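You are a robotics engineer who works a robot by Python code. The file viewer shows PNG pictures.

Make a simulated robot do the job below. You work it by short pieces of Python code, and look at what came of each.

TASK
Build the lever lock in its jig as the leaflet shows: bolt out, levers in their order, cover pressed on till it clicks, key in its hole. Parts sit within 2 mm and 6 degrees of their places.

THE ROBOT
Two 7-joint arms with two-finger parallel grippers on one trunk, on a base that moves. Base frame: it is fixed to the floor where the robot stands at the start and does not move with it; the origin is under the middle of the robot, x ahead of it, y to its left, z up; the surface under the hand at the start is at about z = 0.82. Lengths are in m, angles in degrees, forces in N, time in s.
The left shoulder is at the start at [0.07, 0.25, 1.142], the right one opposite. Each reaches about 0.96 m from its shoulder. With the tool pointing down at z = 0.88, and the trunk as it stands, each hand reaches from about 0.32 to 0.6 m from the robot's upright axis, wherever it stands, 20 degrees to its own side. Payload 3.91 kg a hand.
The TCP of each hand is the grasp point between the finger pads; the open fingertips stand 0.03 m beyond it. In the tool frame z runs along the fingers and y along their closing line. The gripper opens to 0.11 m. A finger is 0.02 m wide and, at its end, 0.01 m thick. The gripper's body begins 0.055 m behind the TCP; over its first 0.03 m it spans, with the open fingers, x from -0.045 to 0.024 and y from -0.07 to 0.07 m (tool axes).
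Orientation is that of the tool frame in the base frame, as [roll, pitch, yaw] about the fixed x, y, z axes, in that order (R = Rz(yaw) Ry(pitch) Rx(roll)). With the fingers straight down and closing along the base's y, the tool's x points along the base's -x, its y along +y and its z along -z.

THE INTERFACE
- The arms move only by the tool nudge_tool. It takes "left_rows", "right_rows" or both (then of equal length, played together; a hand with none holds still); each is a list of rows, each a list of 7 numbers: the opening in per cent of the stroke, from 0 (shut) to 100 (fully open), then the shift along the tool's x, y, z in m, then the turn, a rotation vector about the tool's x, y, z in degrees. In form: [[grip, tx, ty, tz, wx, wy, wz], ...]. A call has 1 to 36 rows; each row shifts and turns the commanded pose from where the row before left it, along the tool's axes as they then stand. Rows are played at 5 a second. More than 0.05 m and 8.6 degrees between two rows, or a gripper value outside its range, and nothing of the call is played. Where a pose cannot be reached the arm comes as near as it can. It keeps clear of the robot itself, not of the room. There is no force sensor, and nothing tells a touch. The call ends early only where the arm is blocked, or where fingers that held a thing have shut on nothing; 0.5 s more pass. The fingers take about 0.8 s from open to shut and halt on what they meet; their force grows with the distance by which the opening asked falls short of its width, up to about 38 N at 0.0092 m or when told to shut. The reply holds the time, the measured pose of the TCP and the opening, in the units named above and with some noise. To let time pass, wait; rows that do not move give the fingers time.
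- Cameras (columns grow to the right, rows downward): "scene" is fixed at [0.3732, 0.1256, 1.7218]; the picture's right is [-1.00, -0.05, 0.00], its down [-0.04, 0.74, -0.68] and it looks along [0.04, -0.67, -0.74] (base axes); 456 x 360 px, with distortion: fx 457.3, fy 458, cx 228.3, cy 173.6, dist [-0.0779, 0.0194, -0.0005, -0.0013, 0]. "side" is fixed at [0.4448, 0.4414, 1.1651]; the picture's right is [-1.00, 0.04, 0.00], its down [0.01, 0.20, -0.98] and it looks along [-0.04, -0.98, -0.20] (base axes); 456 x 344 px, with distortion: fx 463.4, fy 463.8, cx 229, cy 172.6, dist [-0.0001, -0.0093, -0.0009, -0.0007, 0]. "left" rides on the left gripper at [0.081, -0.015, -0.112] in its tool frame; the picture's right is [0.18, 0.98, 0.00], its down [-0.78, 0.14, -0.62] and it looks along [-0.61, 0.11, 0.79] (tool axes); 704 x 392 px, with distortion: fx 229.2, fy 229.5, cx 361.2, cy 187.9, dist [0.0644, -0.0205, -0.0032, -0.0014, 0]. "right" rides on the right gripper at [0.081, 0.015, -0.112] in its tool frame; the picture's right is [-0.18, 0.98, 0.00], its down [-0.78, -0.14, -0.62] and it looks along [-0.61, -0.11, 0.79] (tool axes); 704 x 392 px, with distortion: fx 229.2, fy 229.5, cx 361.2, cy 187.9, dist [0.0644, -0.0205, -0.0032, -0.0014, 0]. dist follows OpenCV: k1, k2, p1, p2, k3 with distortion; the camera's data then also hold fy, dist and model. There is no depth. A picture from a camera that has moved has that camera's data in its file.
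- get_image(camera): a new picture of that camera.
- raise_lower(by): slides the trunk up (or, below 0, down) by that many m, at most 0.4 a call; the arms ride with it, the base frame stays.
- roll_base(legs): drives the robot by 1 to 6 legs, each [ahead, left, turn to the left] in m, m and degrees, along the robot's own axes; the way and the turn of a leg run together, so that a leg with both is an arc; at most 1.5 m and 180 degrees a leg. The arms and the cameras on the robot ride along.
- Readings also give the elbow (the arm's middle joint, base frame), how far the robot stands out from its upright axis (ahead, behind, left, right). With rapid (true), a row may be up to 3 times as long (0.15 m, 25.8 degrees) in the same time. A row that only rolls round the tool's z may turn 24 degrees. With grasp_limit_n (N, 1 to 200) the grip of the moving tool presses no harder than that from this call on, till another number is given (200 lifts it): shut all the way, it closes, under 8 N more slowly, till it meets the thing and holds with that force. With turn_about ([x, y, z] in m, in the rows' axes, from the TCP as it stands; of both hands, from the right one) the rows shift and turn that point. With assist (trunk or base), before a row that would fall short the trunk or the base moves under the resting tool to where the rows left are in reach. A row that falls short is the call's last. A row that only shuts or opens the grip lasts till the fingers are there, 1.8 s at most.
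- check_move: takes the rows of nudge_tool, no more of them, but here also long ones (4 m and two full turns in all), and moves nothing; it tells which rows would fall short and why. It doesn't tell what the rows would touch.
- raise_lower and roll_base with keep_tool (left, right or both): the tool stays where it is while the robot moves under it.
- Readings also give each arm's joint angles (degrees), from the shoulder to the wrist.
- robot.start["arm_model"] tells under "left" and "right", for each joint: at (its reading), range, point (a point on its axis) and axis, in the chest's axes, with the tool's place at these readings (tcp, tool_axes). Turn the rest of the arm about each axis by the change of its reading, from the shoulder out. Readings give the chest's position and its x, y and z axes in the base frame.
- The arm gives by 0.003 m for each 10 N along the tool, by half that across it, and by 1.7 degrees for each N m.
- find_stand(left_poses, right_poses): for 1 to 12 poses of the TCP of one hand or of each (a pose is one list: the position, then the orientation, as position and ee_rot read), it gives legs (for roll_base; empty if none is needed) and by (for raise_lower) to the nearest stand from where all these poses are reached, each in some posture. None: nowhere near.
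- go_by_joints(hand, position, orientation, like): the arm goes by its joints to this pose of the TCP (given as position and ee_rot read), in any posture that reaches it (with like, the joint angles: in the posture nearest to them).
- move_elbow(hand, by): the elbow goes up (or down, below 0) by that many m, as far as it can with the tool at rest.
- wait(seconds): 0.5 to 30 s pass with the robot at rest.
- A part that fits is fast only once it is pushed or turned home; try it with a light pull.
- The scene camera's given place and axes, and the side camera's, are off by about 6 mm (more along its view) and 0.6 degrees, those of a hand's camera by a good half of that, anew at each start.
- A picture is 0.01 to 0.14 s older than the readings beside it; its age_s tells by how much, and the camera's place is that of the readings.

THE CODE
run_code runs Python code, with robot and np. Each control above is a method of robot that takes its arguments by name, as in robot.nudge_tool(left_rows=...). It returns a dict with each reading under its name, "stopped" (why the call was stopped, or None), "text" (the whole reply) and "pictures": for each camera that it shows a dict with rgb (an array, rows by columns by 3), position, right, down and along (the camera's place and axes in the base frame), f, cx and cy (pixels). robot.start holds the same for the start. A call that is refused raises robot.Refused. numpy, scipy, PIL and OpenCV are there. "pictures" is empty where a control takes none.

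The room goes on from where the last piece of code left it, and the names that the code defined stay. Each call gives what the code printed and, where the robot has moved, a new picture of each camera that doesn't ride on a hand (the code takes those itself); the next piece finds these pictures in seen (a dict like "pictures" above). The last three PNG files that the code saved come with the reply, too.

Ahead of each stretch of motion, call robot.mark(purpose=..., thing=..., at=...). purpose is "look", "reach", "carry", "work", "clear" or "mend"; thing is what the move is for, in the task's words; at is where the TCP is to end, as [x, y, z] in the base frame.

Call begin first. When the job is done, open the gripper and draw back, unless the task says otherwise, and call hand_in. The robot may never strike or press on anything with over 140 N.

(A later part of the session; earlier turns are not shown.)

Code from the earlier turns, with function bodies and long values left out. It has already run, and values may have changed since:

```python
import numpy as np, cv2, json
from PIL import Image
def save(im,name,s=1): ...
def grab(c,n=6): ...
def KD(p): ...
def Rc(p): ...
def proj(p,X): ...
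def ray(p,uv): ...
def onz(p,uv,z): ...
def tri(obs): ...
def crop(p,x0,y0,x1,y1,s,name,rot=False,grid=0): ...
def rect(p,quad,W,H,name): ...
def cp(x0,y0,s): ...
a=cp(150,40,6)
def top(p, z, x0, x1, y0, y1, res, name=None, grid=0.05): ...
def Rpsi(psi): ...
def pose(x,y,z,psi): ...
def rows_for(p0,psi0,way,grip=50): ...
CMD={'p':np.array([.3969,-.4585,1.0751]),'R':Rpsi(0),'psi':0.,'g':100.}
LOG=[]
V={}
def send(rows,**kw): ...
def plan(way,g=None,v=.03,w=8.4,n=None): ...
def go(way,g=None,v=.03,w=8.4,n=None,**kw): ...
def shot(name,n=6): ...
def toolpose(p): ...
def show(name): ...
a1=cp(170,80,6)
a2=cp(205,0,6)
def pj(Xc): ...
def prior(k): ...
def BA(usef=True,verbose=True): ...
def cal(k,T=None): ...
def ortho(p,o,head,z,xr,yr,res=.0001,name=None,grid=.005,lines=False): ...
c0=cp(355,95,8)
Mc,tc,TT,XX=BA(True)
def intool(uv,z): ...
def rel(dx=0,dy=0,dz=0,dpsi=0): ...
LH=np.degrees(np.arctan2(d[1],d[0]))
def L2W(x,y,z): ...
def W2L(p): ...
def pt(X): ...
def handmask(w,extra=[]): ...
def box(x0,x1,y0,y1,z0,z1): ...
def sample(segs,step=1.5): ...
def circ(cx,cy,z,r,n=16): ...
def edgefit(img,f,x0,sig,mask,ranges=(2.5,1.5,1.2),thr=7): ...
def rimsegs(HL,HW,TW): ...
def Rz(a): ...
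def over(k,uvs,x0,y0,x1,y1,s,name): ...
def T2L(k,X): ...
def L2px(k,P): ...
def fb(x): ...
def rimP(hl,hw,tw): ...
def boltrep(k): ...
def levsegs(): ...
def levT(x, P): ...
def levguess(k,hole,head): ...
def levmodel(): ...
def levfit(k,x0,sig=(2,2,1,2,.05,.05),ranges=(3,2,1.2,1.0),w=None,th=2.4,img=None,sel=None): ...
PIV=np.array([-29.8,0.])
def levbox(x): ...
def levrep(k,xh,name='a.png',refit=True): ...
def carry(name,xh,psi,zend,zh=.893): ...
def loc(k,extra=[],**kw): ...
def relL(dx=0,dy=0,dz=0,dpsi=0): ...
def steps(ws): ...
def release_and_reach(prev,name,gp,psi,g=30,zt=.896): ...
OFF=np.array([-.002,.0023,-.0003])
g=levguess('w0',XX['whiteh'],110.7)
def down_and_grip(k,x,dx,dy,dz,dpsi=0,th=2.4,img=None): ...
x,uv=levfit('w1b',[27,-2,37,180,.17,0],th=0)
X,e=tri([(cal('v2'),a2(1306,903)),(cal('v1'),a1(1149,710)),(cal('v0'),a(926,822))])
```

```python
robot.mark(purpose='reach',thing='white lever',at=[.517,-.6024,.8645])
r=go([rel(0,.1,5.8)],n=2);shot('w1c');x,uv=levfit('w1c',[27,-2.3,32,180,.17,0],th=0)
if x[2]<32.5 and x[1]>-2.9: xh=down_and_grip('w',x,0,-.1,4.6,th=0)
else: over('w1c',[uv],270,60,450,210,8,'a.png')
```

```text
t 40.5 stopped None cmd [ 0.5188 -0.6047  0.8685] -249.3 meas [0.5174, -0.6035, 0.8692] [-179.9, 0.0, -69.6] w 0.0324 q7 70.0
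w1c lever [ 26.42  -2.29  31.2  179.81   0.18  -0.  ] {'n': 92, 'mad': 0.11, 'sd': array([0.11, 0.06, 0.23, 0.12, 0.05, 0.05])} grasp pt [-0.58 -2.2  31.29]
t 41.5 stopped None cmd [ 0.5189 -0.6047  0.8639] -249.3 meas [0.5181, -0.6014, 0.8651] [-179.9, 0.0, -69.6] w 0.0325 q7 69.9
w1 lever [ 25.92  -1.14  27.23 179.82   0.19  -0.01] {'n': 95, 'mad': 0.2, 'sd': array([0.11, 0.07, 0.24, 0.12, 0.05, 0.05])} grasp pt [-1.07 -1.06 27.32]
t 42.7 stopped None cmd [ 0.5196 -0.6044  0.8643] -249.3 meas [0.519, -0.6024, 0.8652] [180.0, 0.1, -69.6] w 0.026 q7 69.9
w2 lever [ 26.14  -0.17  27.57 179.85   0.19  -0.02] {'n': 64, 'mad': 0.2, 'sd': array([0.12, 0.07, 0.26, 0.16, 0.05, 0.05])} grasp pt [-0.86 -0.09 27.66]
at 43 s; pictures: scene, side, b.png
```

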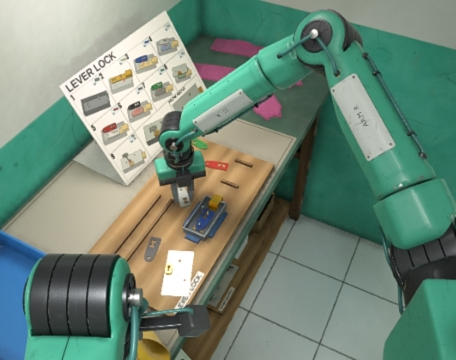

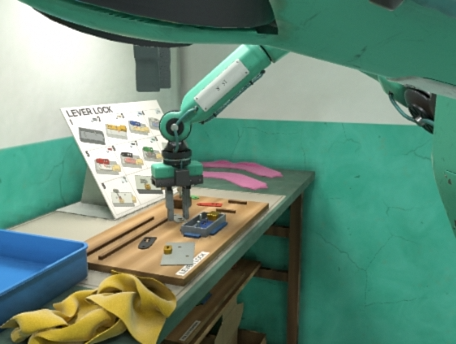

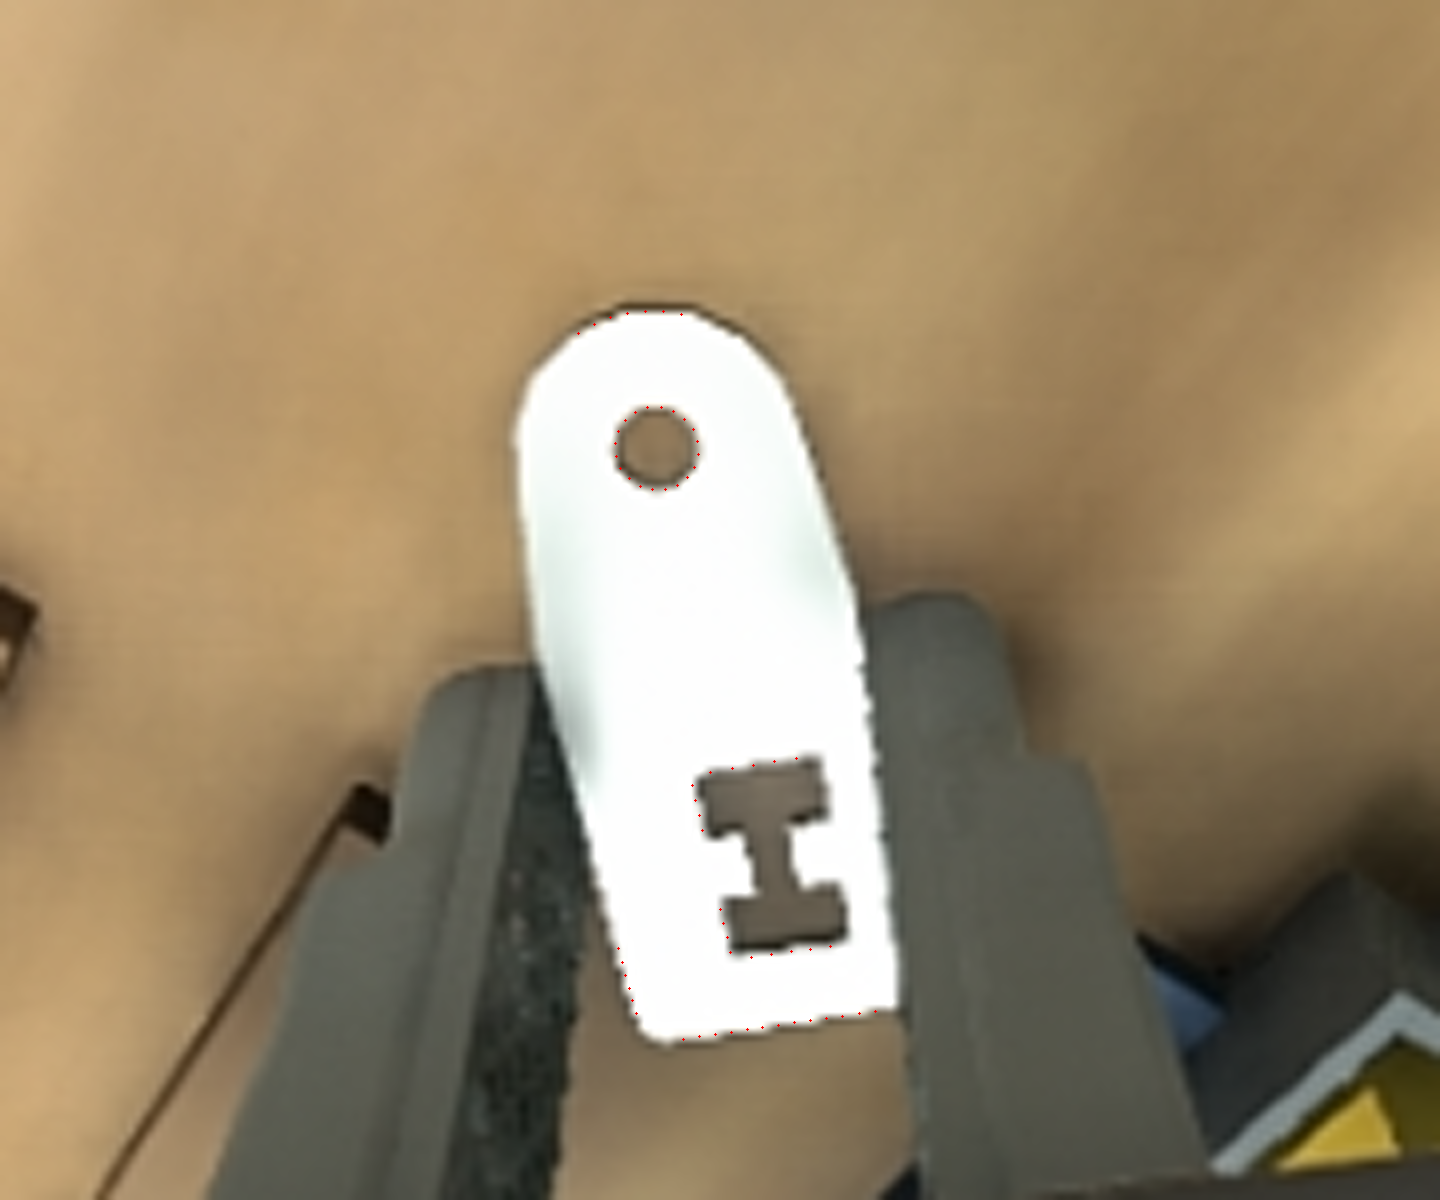

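```python
def atz(x,z=28.05):
    x=x.copy();c=tc*1e3;x[:3]=c+(x[:3]-c)*(z-c[2])/(x[2]-c[2]);return x
xh=atz(xh);OFF=np.array([-.0017,.003,-.0002])
r=carry('white lever',xh,LH,.873,zh=.8925); shot('w3'); h,pk=levrep('w3',xh)
```

```text
t 46.8 stopped None cmd [ 0.4604 -0.5359  0.8927] -113.48 meas [0.4586, -0.5336, 0.8934] [180.0, -0.3, 66.3] w 0.026 q7 -45.8
coarse (np.float64(0.5), np.float64(-1.0))
w3 d [-0.19  0.15 -0.7   0.01 -0.01 -0.01] {'n': 203, 'mad': 0.1, 'sd': array([0.06, 0.05, 0.1 , 0.06, 0.07, 0.05])} TCP in lock [-2.75  0.77 38.57] yaw-LH -0.28 true-cmd [-1.42  1.7  -1.06]
w3 lever [ 25.79  -0.34  28.11 179.91   0.13  -0.02] {'n': 59, 'mad': 0.2, 'sd': array([0.1 , 0.08, 0.2 , 0.14, 0.17, 0.05])} grasp pt [-1.21 -0.3  28.17]
held hole [-28.85   0.67   8.23] pocket [15.65  0.57  7.9 ]
refit hole [-28.67   0.54   8.17] pocket [15.82  0.39  7.89]
at 47 s; pictures: scene, side, a.png
```

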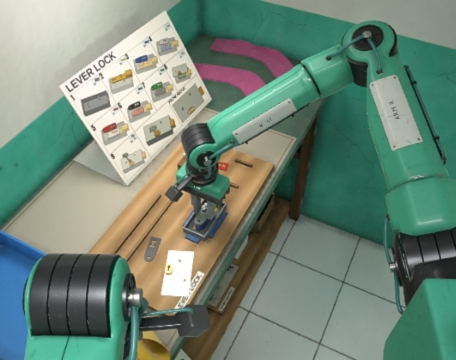

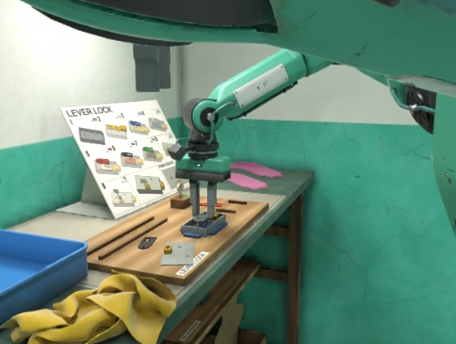

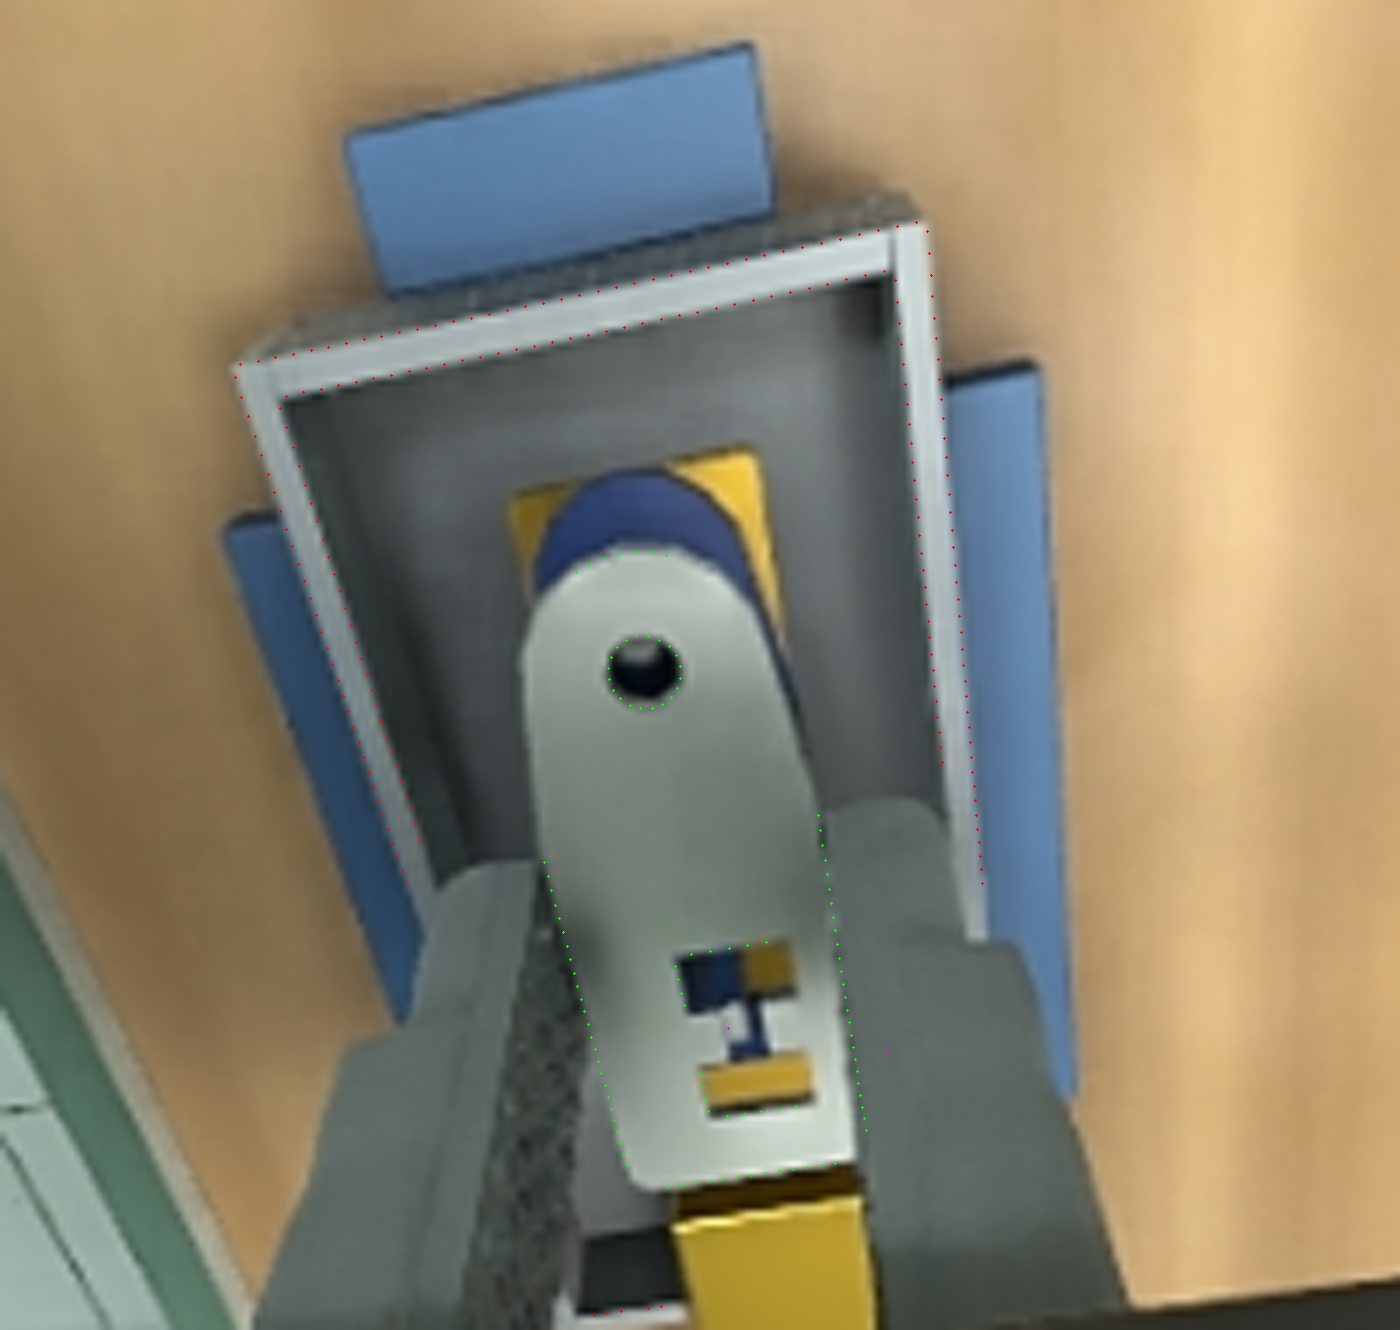

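```python
def thread(k,xh,h,pk,zto=-3.):
    e=PIV-h[:2]
    go([relL(e[0],e[1],5.7-h[2])],n=2);shot(k+'4');h,pk=levrep(k+'4',xh,'a.png');e=PIV-h[:2]
    if np.linalg.norm(e)>1.0 or pk[1]+e[1]>.9: print('HALT');return h,pk
    e*=.85;dz=zto-h[2]
    send(steps([relL(*e,-.4),relL(*e,-2),relL(*e,-5),relL(*e,dz)]));shot(k+'5');return levrep(k+'5',xh,'b.png')
h,pk=thread('w',xh,h,pk)
```

```text
t 47.3 stopped None cmd [ 0.4601 -0.5347  0.8902] -113.48 meas [0.4591, -0.5331, 0.89] [180.0, -0.2, 66.2] w 0.026 q7 -45.4
coarse (np.float64(0.0), np.float64(-0.5))
w4 d [ 0.06  0.46 -0.15  0.01 -0.01 -0.08] {'n': 194, 'mad': 0.1, 'sd': array([0.06, 0.05, 0.11, 0.07, 0.07, 0.05])} TCP in lock [-3.78 -0.02 36.56] yaw-LH -0.39 true-cmd [-1.51  1.81 -0.54]
w4 lever [ 25.91  -0.23  28.06 180.04   0.01  -0.02] {'n': 55, 'mad': 0.21, 'sd': array([0.11, 0.09, 0.19, 0.15, 0.18, 0.05])} grasp pt [-1.09 -0.25 28.07]
held hole [-29.86  -0.1    6.2 ] pocket [14.64 -0.28  5.89]
refit hole [-29.8   -0.11   6.19] pocket [14.7  -0.44  6.01]
t 48.5 stopped None cmd [ 0.4602 -0.5348  0.881 ] -113.48 meas [0.4598, -0.5316, 0.8812] [-180.0, -0.2, 66.1] w 0.026 q7 -45.1
coarse (np.float64(-0.5), np.float64(-1.0))
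w5 d [ 0.09  0.34 -0.73  0.01 -0.01 -0.09] {'n': 187, 'mad': 0.1, 'sd': array([0.05, 0.04, 0.1 , 0.07, 0.07, 0.05])} TCP in lock [-4.2   0.31 27.  ] yaw-LH -0.45 true-cmd [-1.09  2.15 -0.9 ]
w5 lever [ 25.98  -0.1   28.06 180.19  -0.05  -0.02] {'n': 51, 'mad': 0.15, 'sd': array([0.11, 0.09, 0.19, 0.15, 0.19, 0.05])} grasp pt [-1.02 -0.19 28.03]
held hole [-30.3    0.24  -3.34] pocket [14.2   0.01 -3.68]
refit hole [-30.3    0.36  -3.35] pocket [14.2  -0.14 -3.5 ]
at 48 s; pictures: scene, side, a.png, b.png
```

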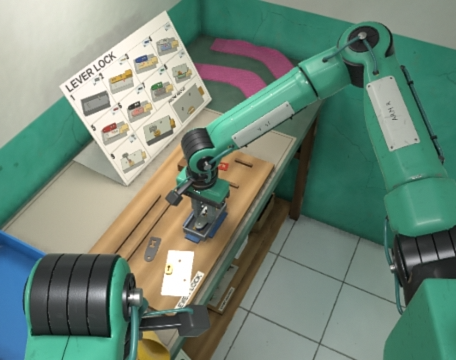

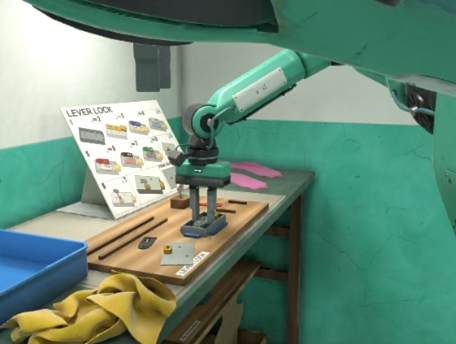

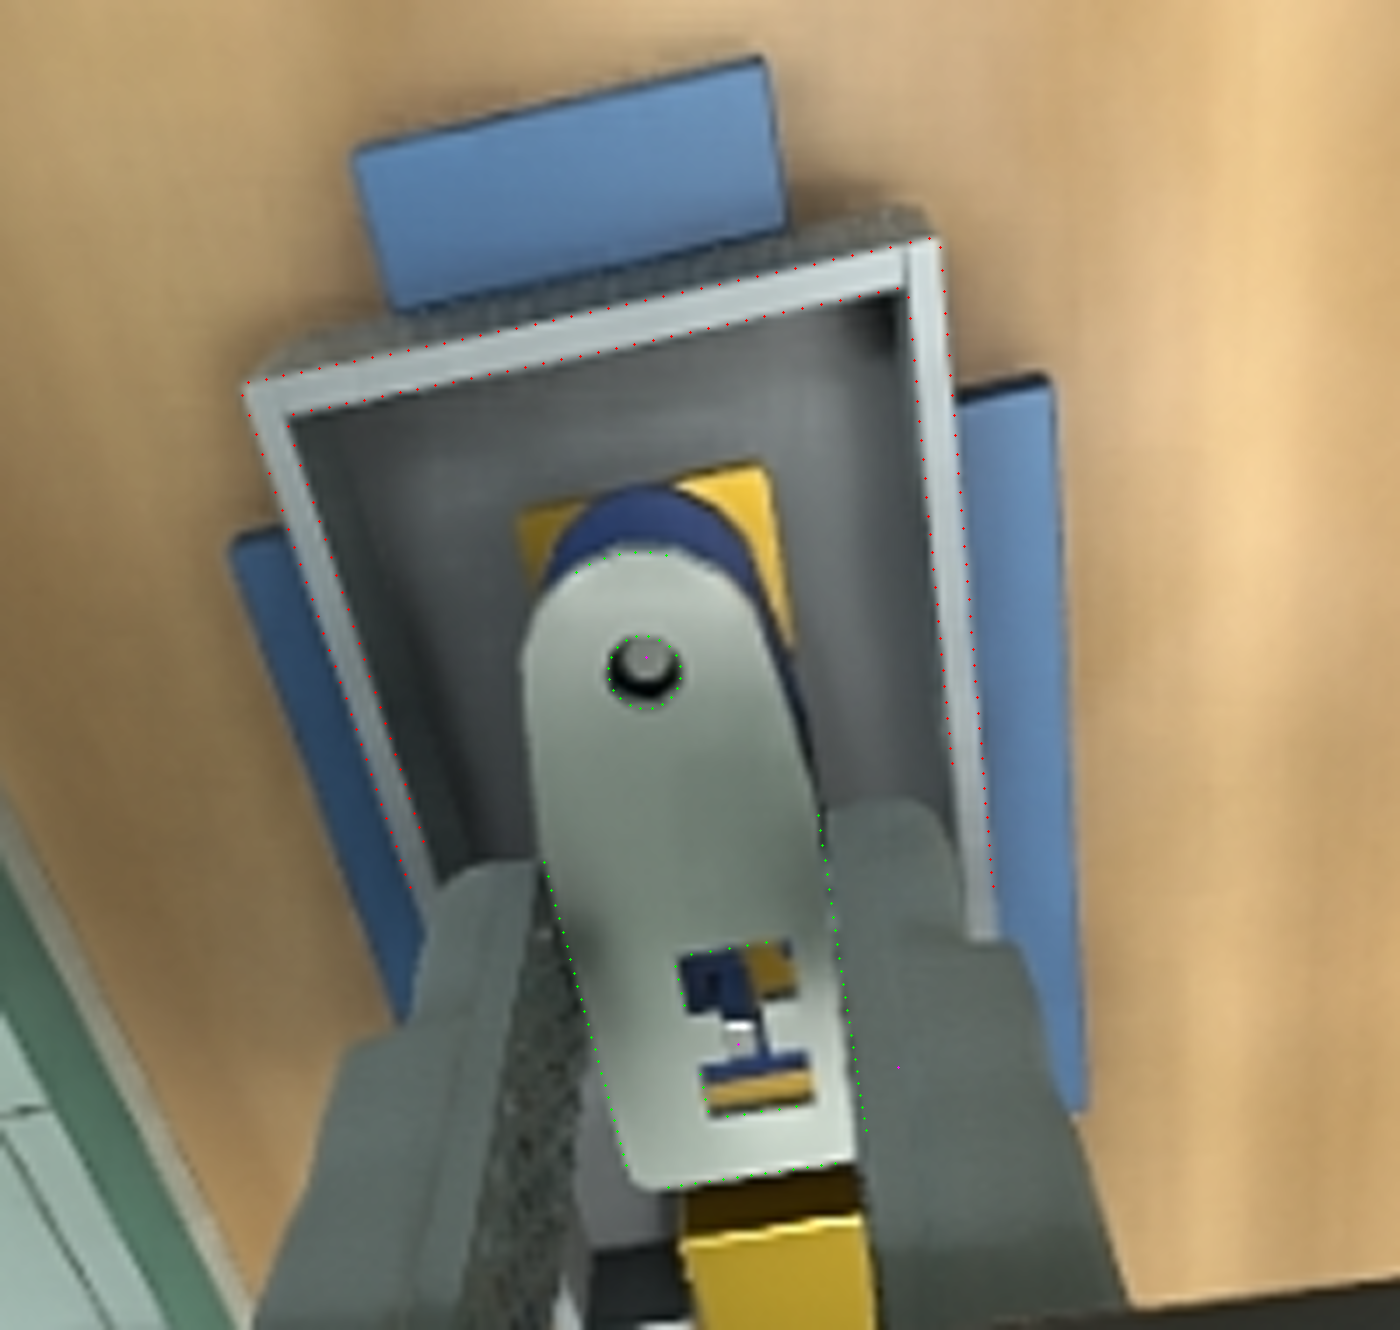

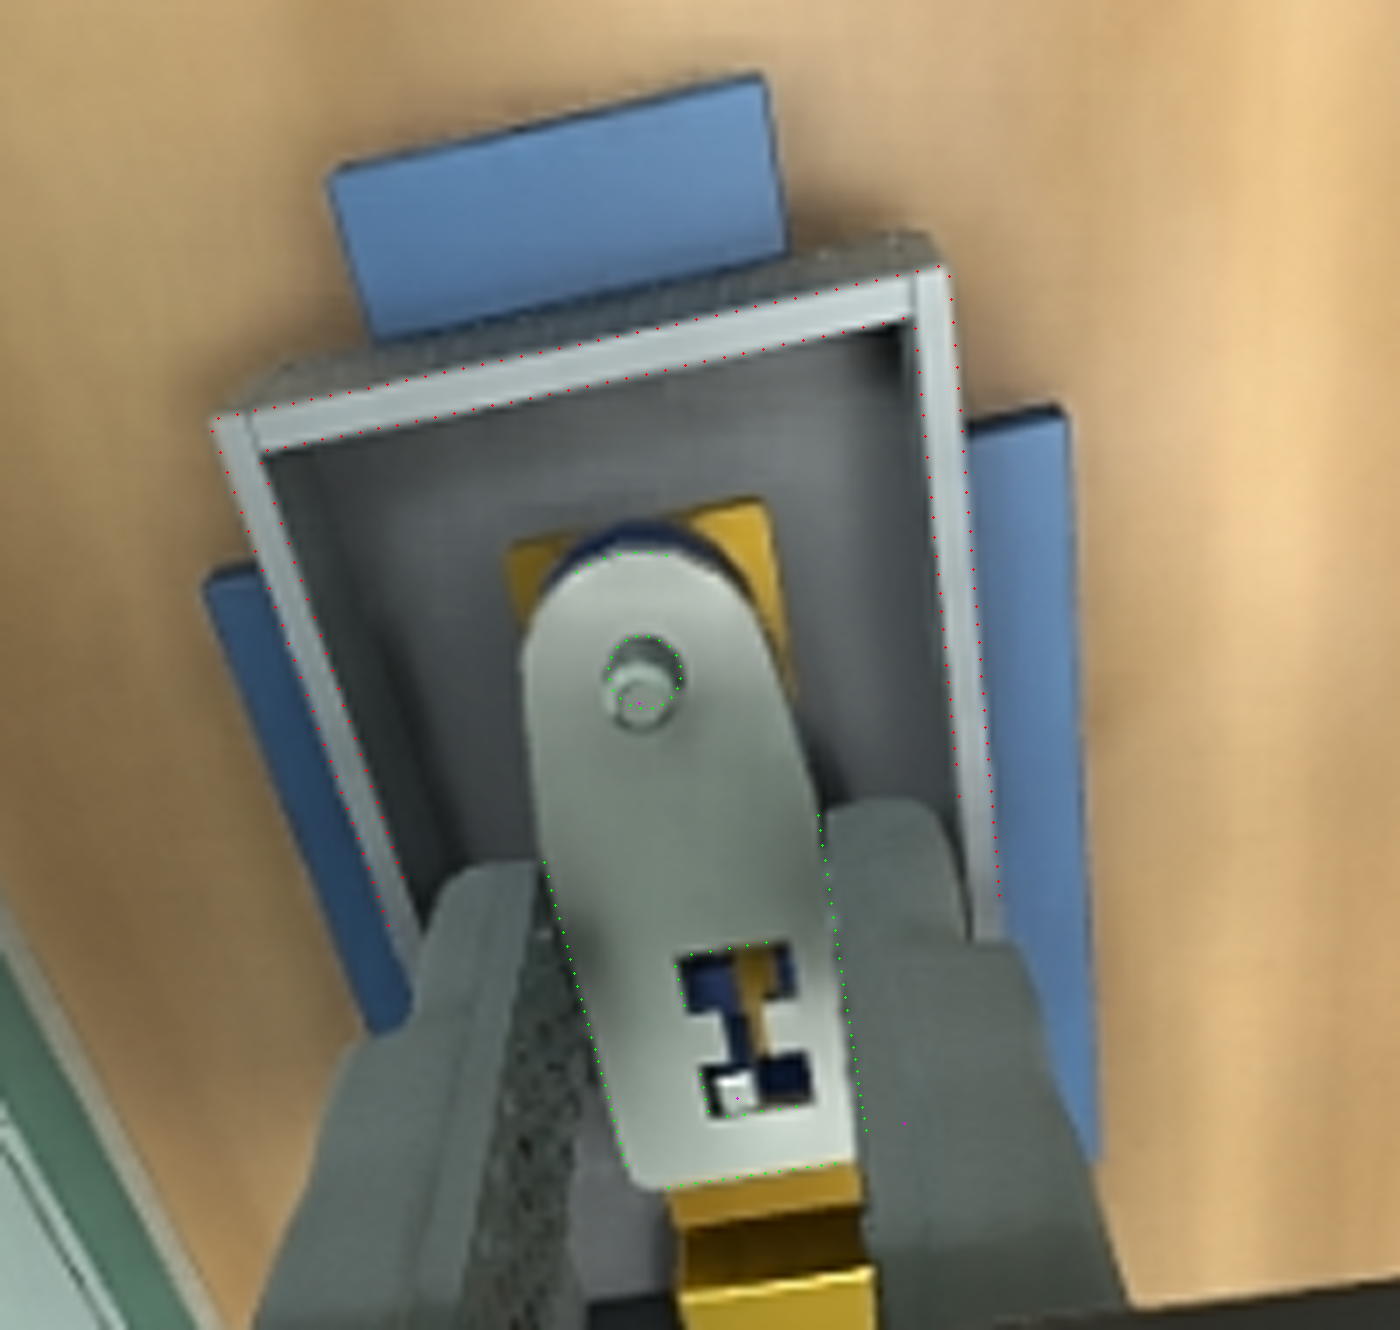

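```python
r=go([relL(.45,-.15,-7.1)],n=3); shot('w6'); h,pk=levrep('w6',xh)
def levworld(k,hole,head,**kw):
    g=levguess(k,hole,head);x,uv=levfit(k,g,sig=(2,2,.2,3,.05,.05),ranges=(2,1.5,1,1),**kw);t,R=TT.get(k) or prior(k);A=t+levT(x,[[0,0,0],[27,0,0]])@R.T;hd=np.degrees(np.arctan2(*(A[1]-A[0])[1::-1]));print(A.round(4).tolist(),hd);return A,hd
p0=cal('v0')
RED=levworld('v0',onz(p0,a(372,680),.8365)[0],171)
levworld('b0',RED[0][0],RED[1])
BLK=levworld('v0',onz(p0,c0(333,668),.8365)[0],-97)
GRN=levworld('v3',XX['greenh'],-31)
ims=[ortho(p0,A[0],hd,.836,(-.02,.07),(-.045,.045),res=.0002) for A,hd in(RED,BLK,GRN)]
Image.fromarray(np.hstack(ims)).save('b.png')
```

```text
t 49.4 stopped None cmd [ 0.4599 -0.5352  0.8739] -113.48 meas [0.459, -0.5319, 0.8751] [-180.0, -0.2, 66.1] w 0.026 q7 -44.9
coarse (np.float64(-0.5), np.float64(-1.0))
w6 d [ 0.25  0.3  -0.83  0.01 -0.01 -0.06] {'n': 186, 'mad': 0.1, 'sd': array([0.04, 0.03, 0.09, 0.07, 0.07, 0.05])} TCP in lock [-4.23 -0.21 19.99] yaw-LH -0.42 true-cmd [-1.24  2.74 -0.8 ]
w6 lever [ 26.12  -0.15  28.01 180.1   -0.17  -0.02] {'n': 50, 'mad': 0.19, 'sd': array([0.12, 0.12, 0.2 , 0.19, 0.21, 0.05])} grasp pt [-0.88 -0.2  27.93]
held hole [-30.26  -0.25 -10.41] pocket [ 14.24  -0.46 -10.63]
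refit hole [-30.41  -0.18 -10.37] pocket [ 14.09  -0.59 -10.32]
v0 lever [ -72.45 -266.76  237.41   10.36    0.08    0.02] {'n': 105, 'mad': 0.1, 'sd': array([0.12, 0.22, 0.2 , 0.27, 0.05, 0.05])} grasp pt [ -45.89 -261.9   237.45]
[[0.4689, -0.7238, 0.8365], [0.4424, -0.7189, 0.8365]] 169.68695096285285
b0 lever [ -48.26  136.8    40.56 -102.54    0.09    0.21] {'n': 73, 'mad': 0.1, 'sd': array([0.24, 0.2 , 0.28, 0.17, 0.05, 0.05])} grasp pt [-54.12 110.45  40.6 ]
[[0.4692, -0.7237, 0.837], [0.4426, -0.719, 0.837]] 169.8223028621797
v0 lever [-178.29   34.71  237.45  -81.67   -0.01    0.08] {'n': 108, 'mad': 0.09, 'sd': array([0.23, 0.1 , 0.21, 0.31, 0.05, 0.05])} grasp pt [-174.38    8.    237.45]
[[0.5745, -0.4222, 0.8364], [0.5706, -0.4489, 0.8364]] -98.27991773207876
v3 lever [-110.17  -44.39  113.31  105.19   -0.05    0.07] {'n': 68, 'mad': 0.11, 'sd': array([0.23, 0.1 , 0.19, 0.32, 0.05, 0.05])} grasp pt [-117.25  -18.34  113.29]
[[0.4842, -0.7885, 0.8365], [0.5068, -0.8033, 0.8365]] -33.016810475515804
at 49 s; pictures: scene, side, a.png, b.png
```

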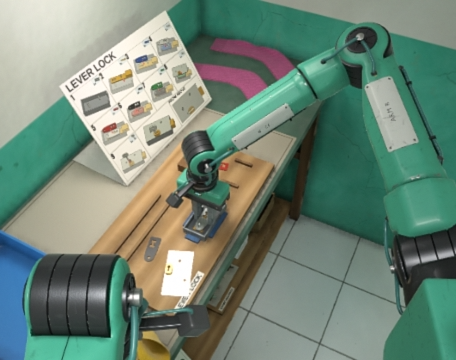

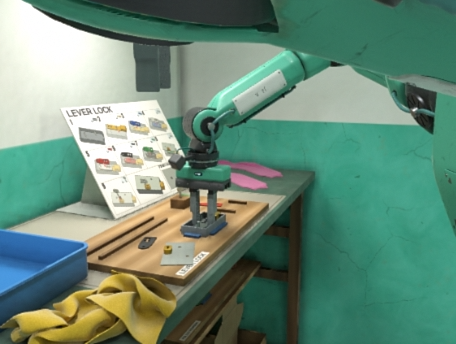

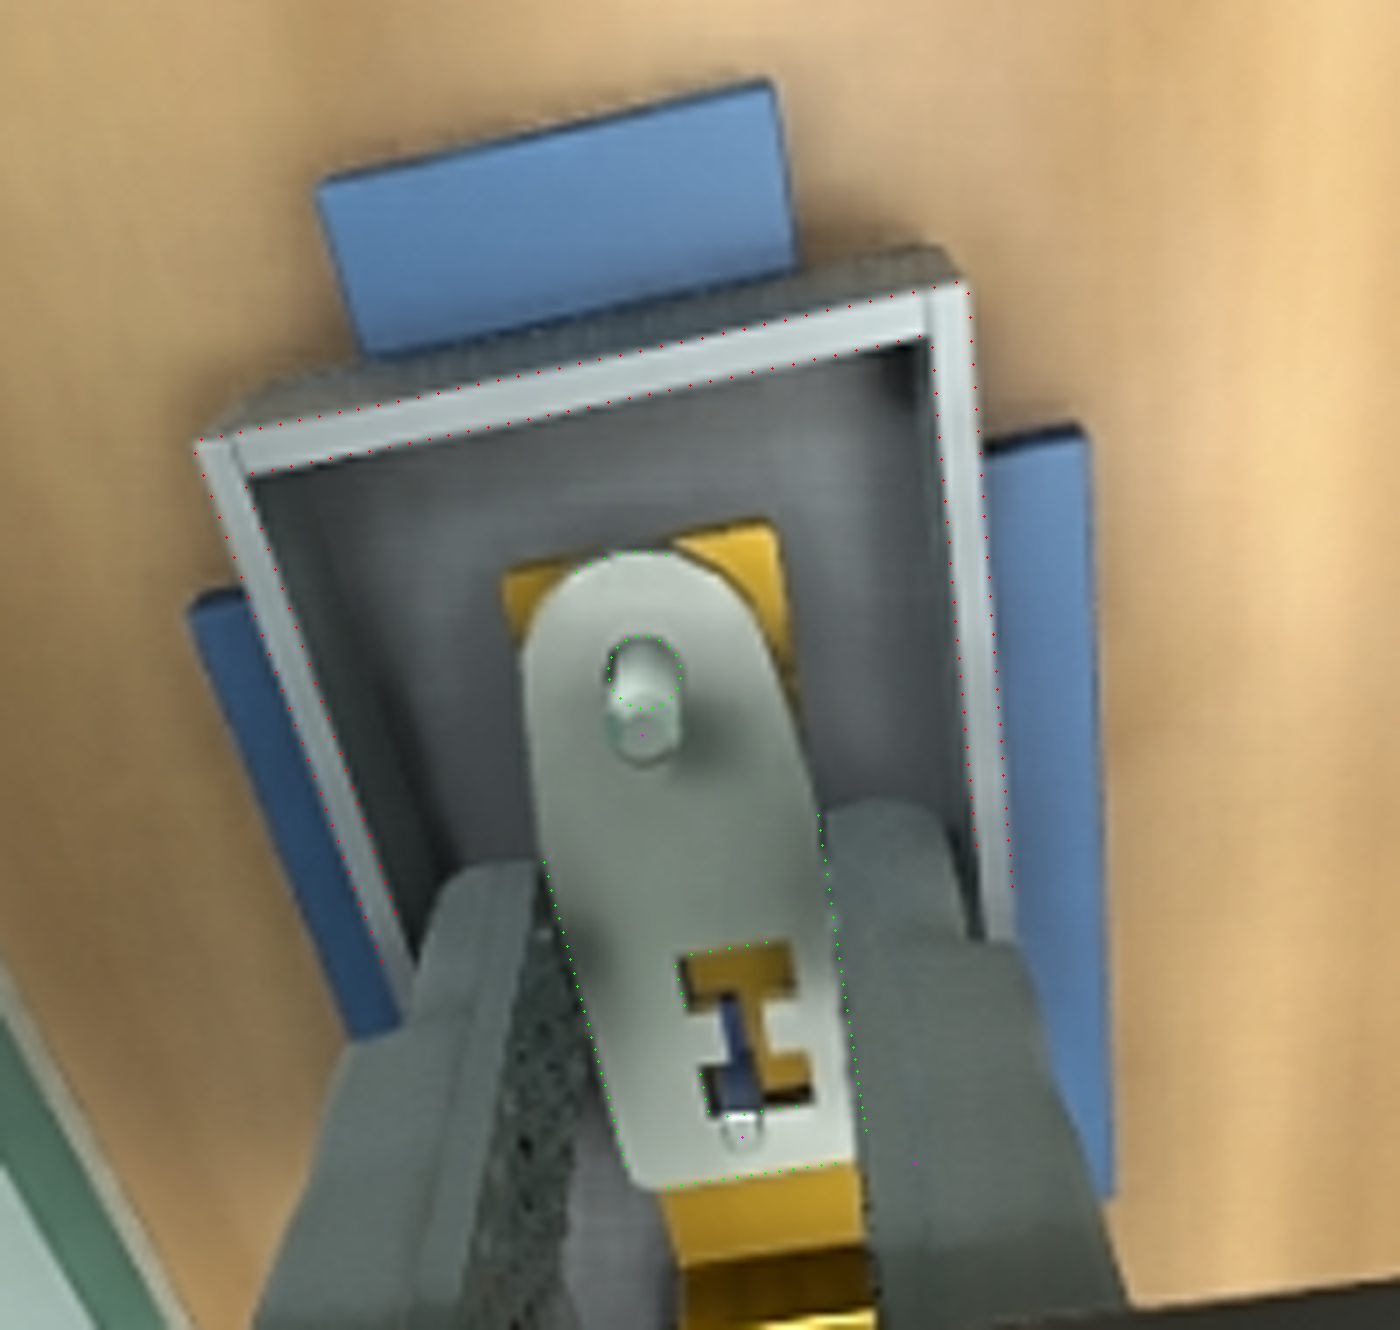

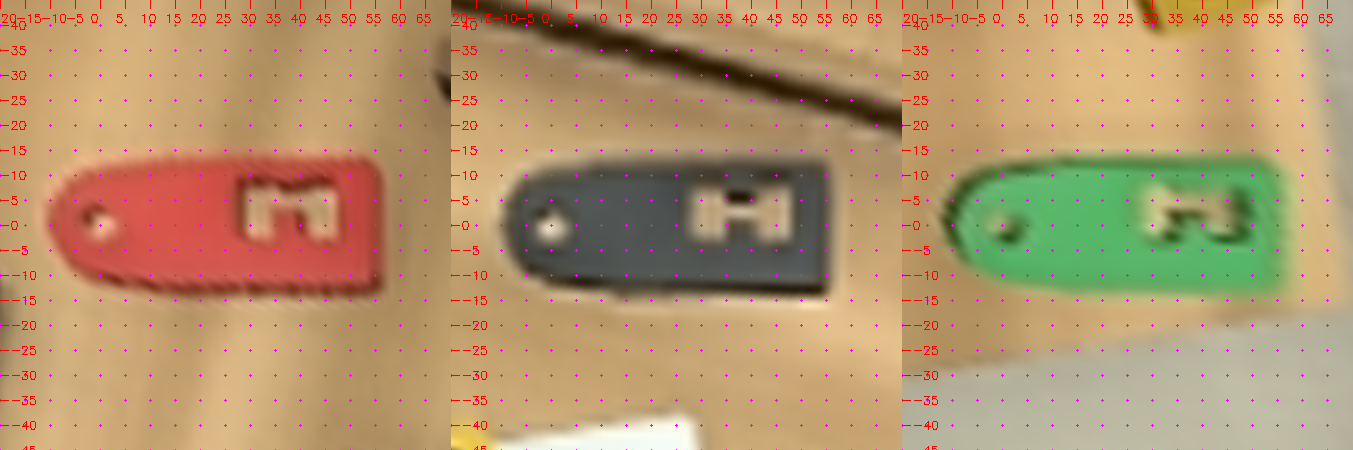

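```python
OFF=np.array([-.0013,.0025,-.0003])
r=release_and_reach('white lever','red lever',(.4432,-.7191),-190.2,g=33); shot('r0')
g=levguess('r0',RED[0][0],169.75);print(g.round(2));x,uv=levfit('r0',g)
over('r0',[uv],270,60,450,210,6,'a.png');crop(V['whi_set'],260,20,460,210,5,'b.png');save(V['r0']['rgb'],'c.png',2)
```

```text
t 50.9 stopped None cmd [ 0.4599 -0.5352  0.894 ] -113.48 meas [0.4581, -0.5325, 0.8925] [179.8, 0.2, 66.2] w 0.0296 q7 -45.0
t 53.5 stopped None cmd [ 0.4445 -0.7216  0.8783] -190.2 meas [0.4418, -0.7188, 0.879] [179.9, 0.4, -10.4] w 0.0354 q7 0.3
[ 27.28   0.31  42.17 179.97   0.36   0.1 ]
r0 lever [ 27.18  -0.25  42.35 179.93   0.36   0.1 ] {'n': 105, 'mad': 0.11, 'sd': array([0.1 , 0.07, 0.22, 0.12, 0.05, 0.05])} grasp pt [ 0.18 -0.22 42.53]
at 54 s; pictures: scene, side, a.png, b.png, c.png
```

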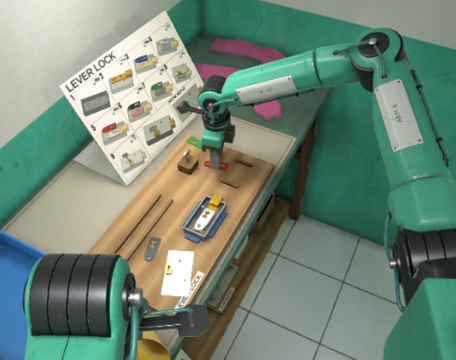

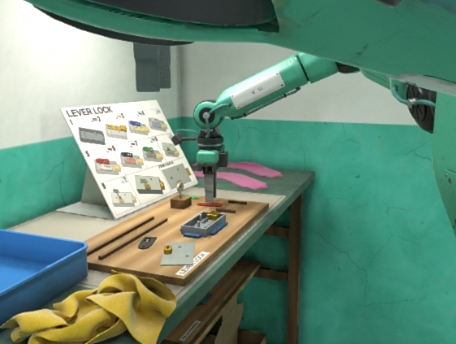

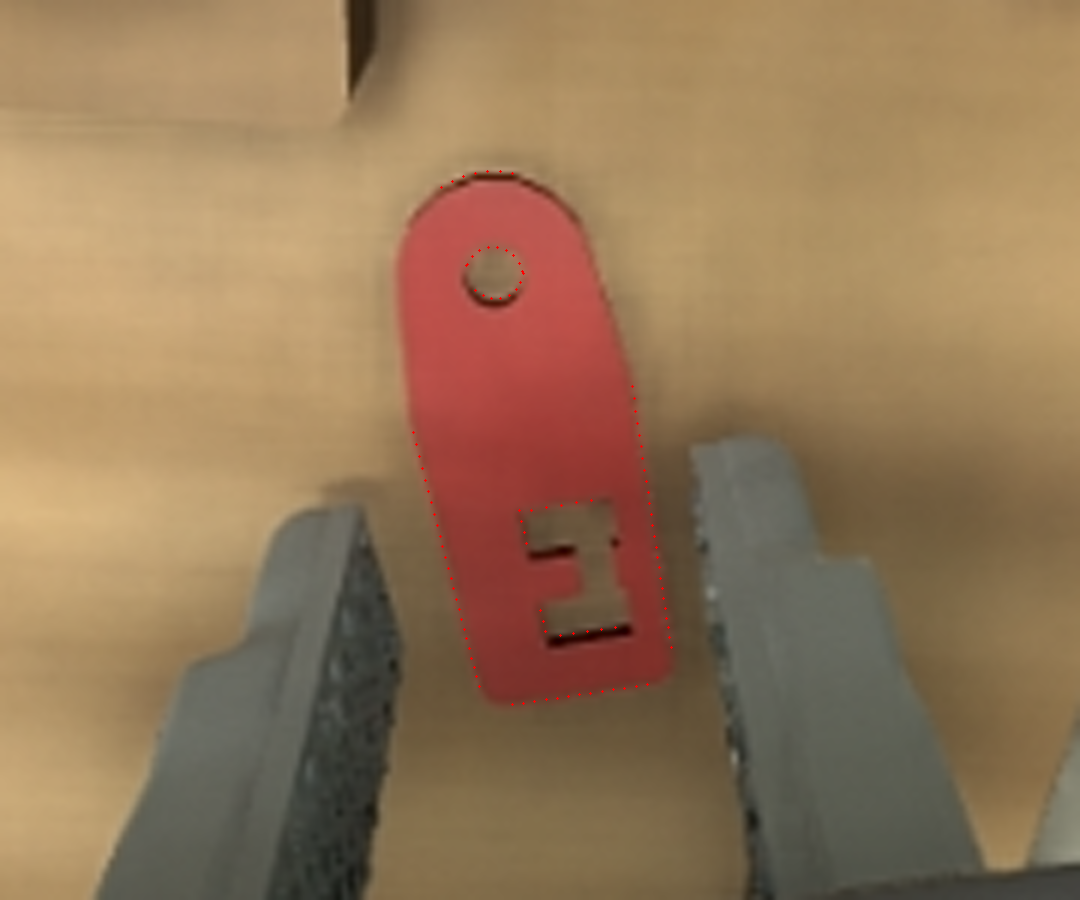

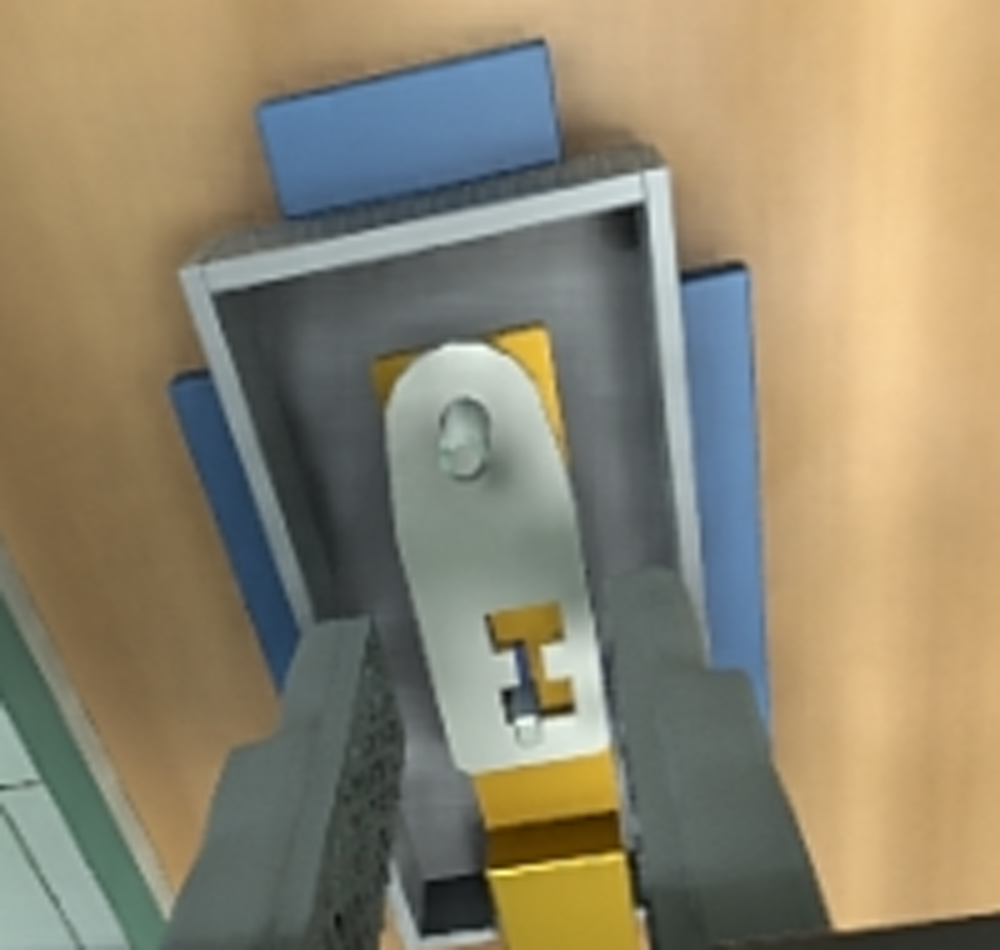

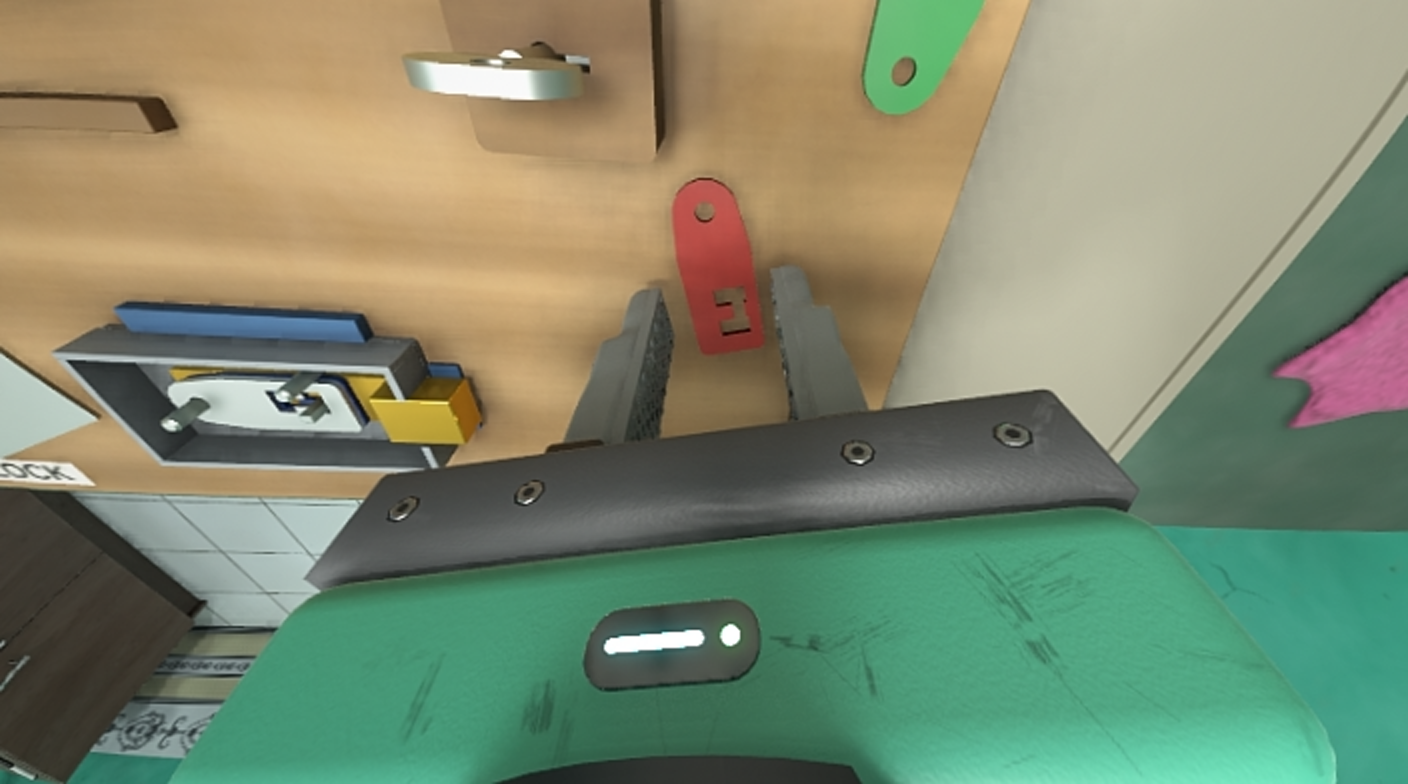

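```python
xh=down_and_grip('r',x,.7,-.2,15.0)
if xh is not None and .0245<LOG[-1][1]['right_width']<.027:
    OFF=np.array([-.0014,.0022,-.0007])
    r=carry('red lever',xh,LH,.875,zh=.892); shot('r3'); h,pk=levrep('r3',xh)
```

```text
t 54.6 stopped None cmd [ 0.4452 -0.7215  0.8633] -190.2 meas [0.4434, -0.7188, 0.8642] [179.9, 0.1, -10.3] w 0.0355 q7 0.5
r1 lever [ 25.63  -0.28  27.5  179.91   0.37   0.1 ] {'n': 105, 'mad': 0.11, 'sd': array([0.1 , 0.07, 0.2 , 0.11, 0.05, 0.05])} grasp pt [-1.37 -0.24 27.68]
t 56.0 stopped None cmd [ 0.4453 -0.7213  0.8637] -190.2 meas [0.4438, -0.7187, 0.8642] [180.0, 0.0, -10.4] w 0.0254 q7 0.4
r2 lever [ 25.    -0.12  27.58 180.15   0.36   0.09] {'n': 62, 'mad': 0.15, 'sd': array([0.11, 0.08, 0.22, 0.18, 0.05, 0.05])} grasp pt [-2.   -0.19 27.74]
t 58.9 stopped None cmd [ 0.4604 -0.5342  0.8927] -113.48 meas [0.46, -0.5306, 0.8921] [-180.0, -0.1, 66.1] w 0.0253 q7 -45.0
coarse (np.float64(-0.5), np.float64(-0.5))
r3 d [ 0.22  0.11 -0.16  0.01 -0.01 -0.15] {'n': 192, 'mad': 0.1, 'sd': array([0.06, 0.05, 0.11, 0.07, 0.07, 0.06])} TCP in lock [-5.38  0.04 38.78] yaw-LH -0.38 true-cmd [-1.13  2.72 -0.85]
r3 lever [ 24.93  -0.18  27.57 179.86   0.26   0.09] {'n': 61, 'mad': 0.19, 'sd': array([0.09, 0.12, 0.19, 0.18, 0.16, 0.05])} grasp pt [-2.06 -0.11 27.69]
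held hole [-30.4    0.09   8.8 ] pocket [14.1  -0.32  8.52]
refit hole [-30.33   0.03   8.81] pocket [14.17 -0.16  8.61]
at 59 s; pictures: scene, side, b.png, a.png
```

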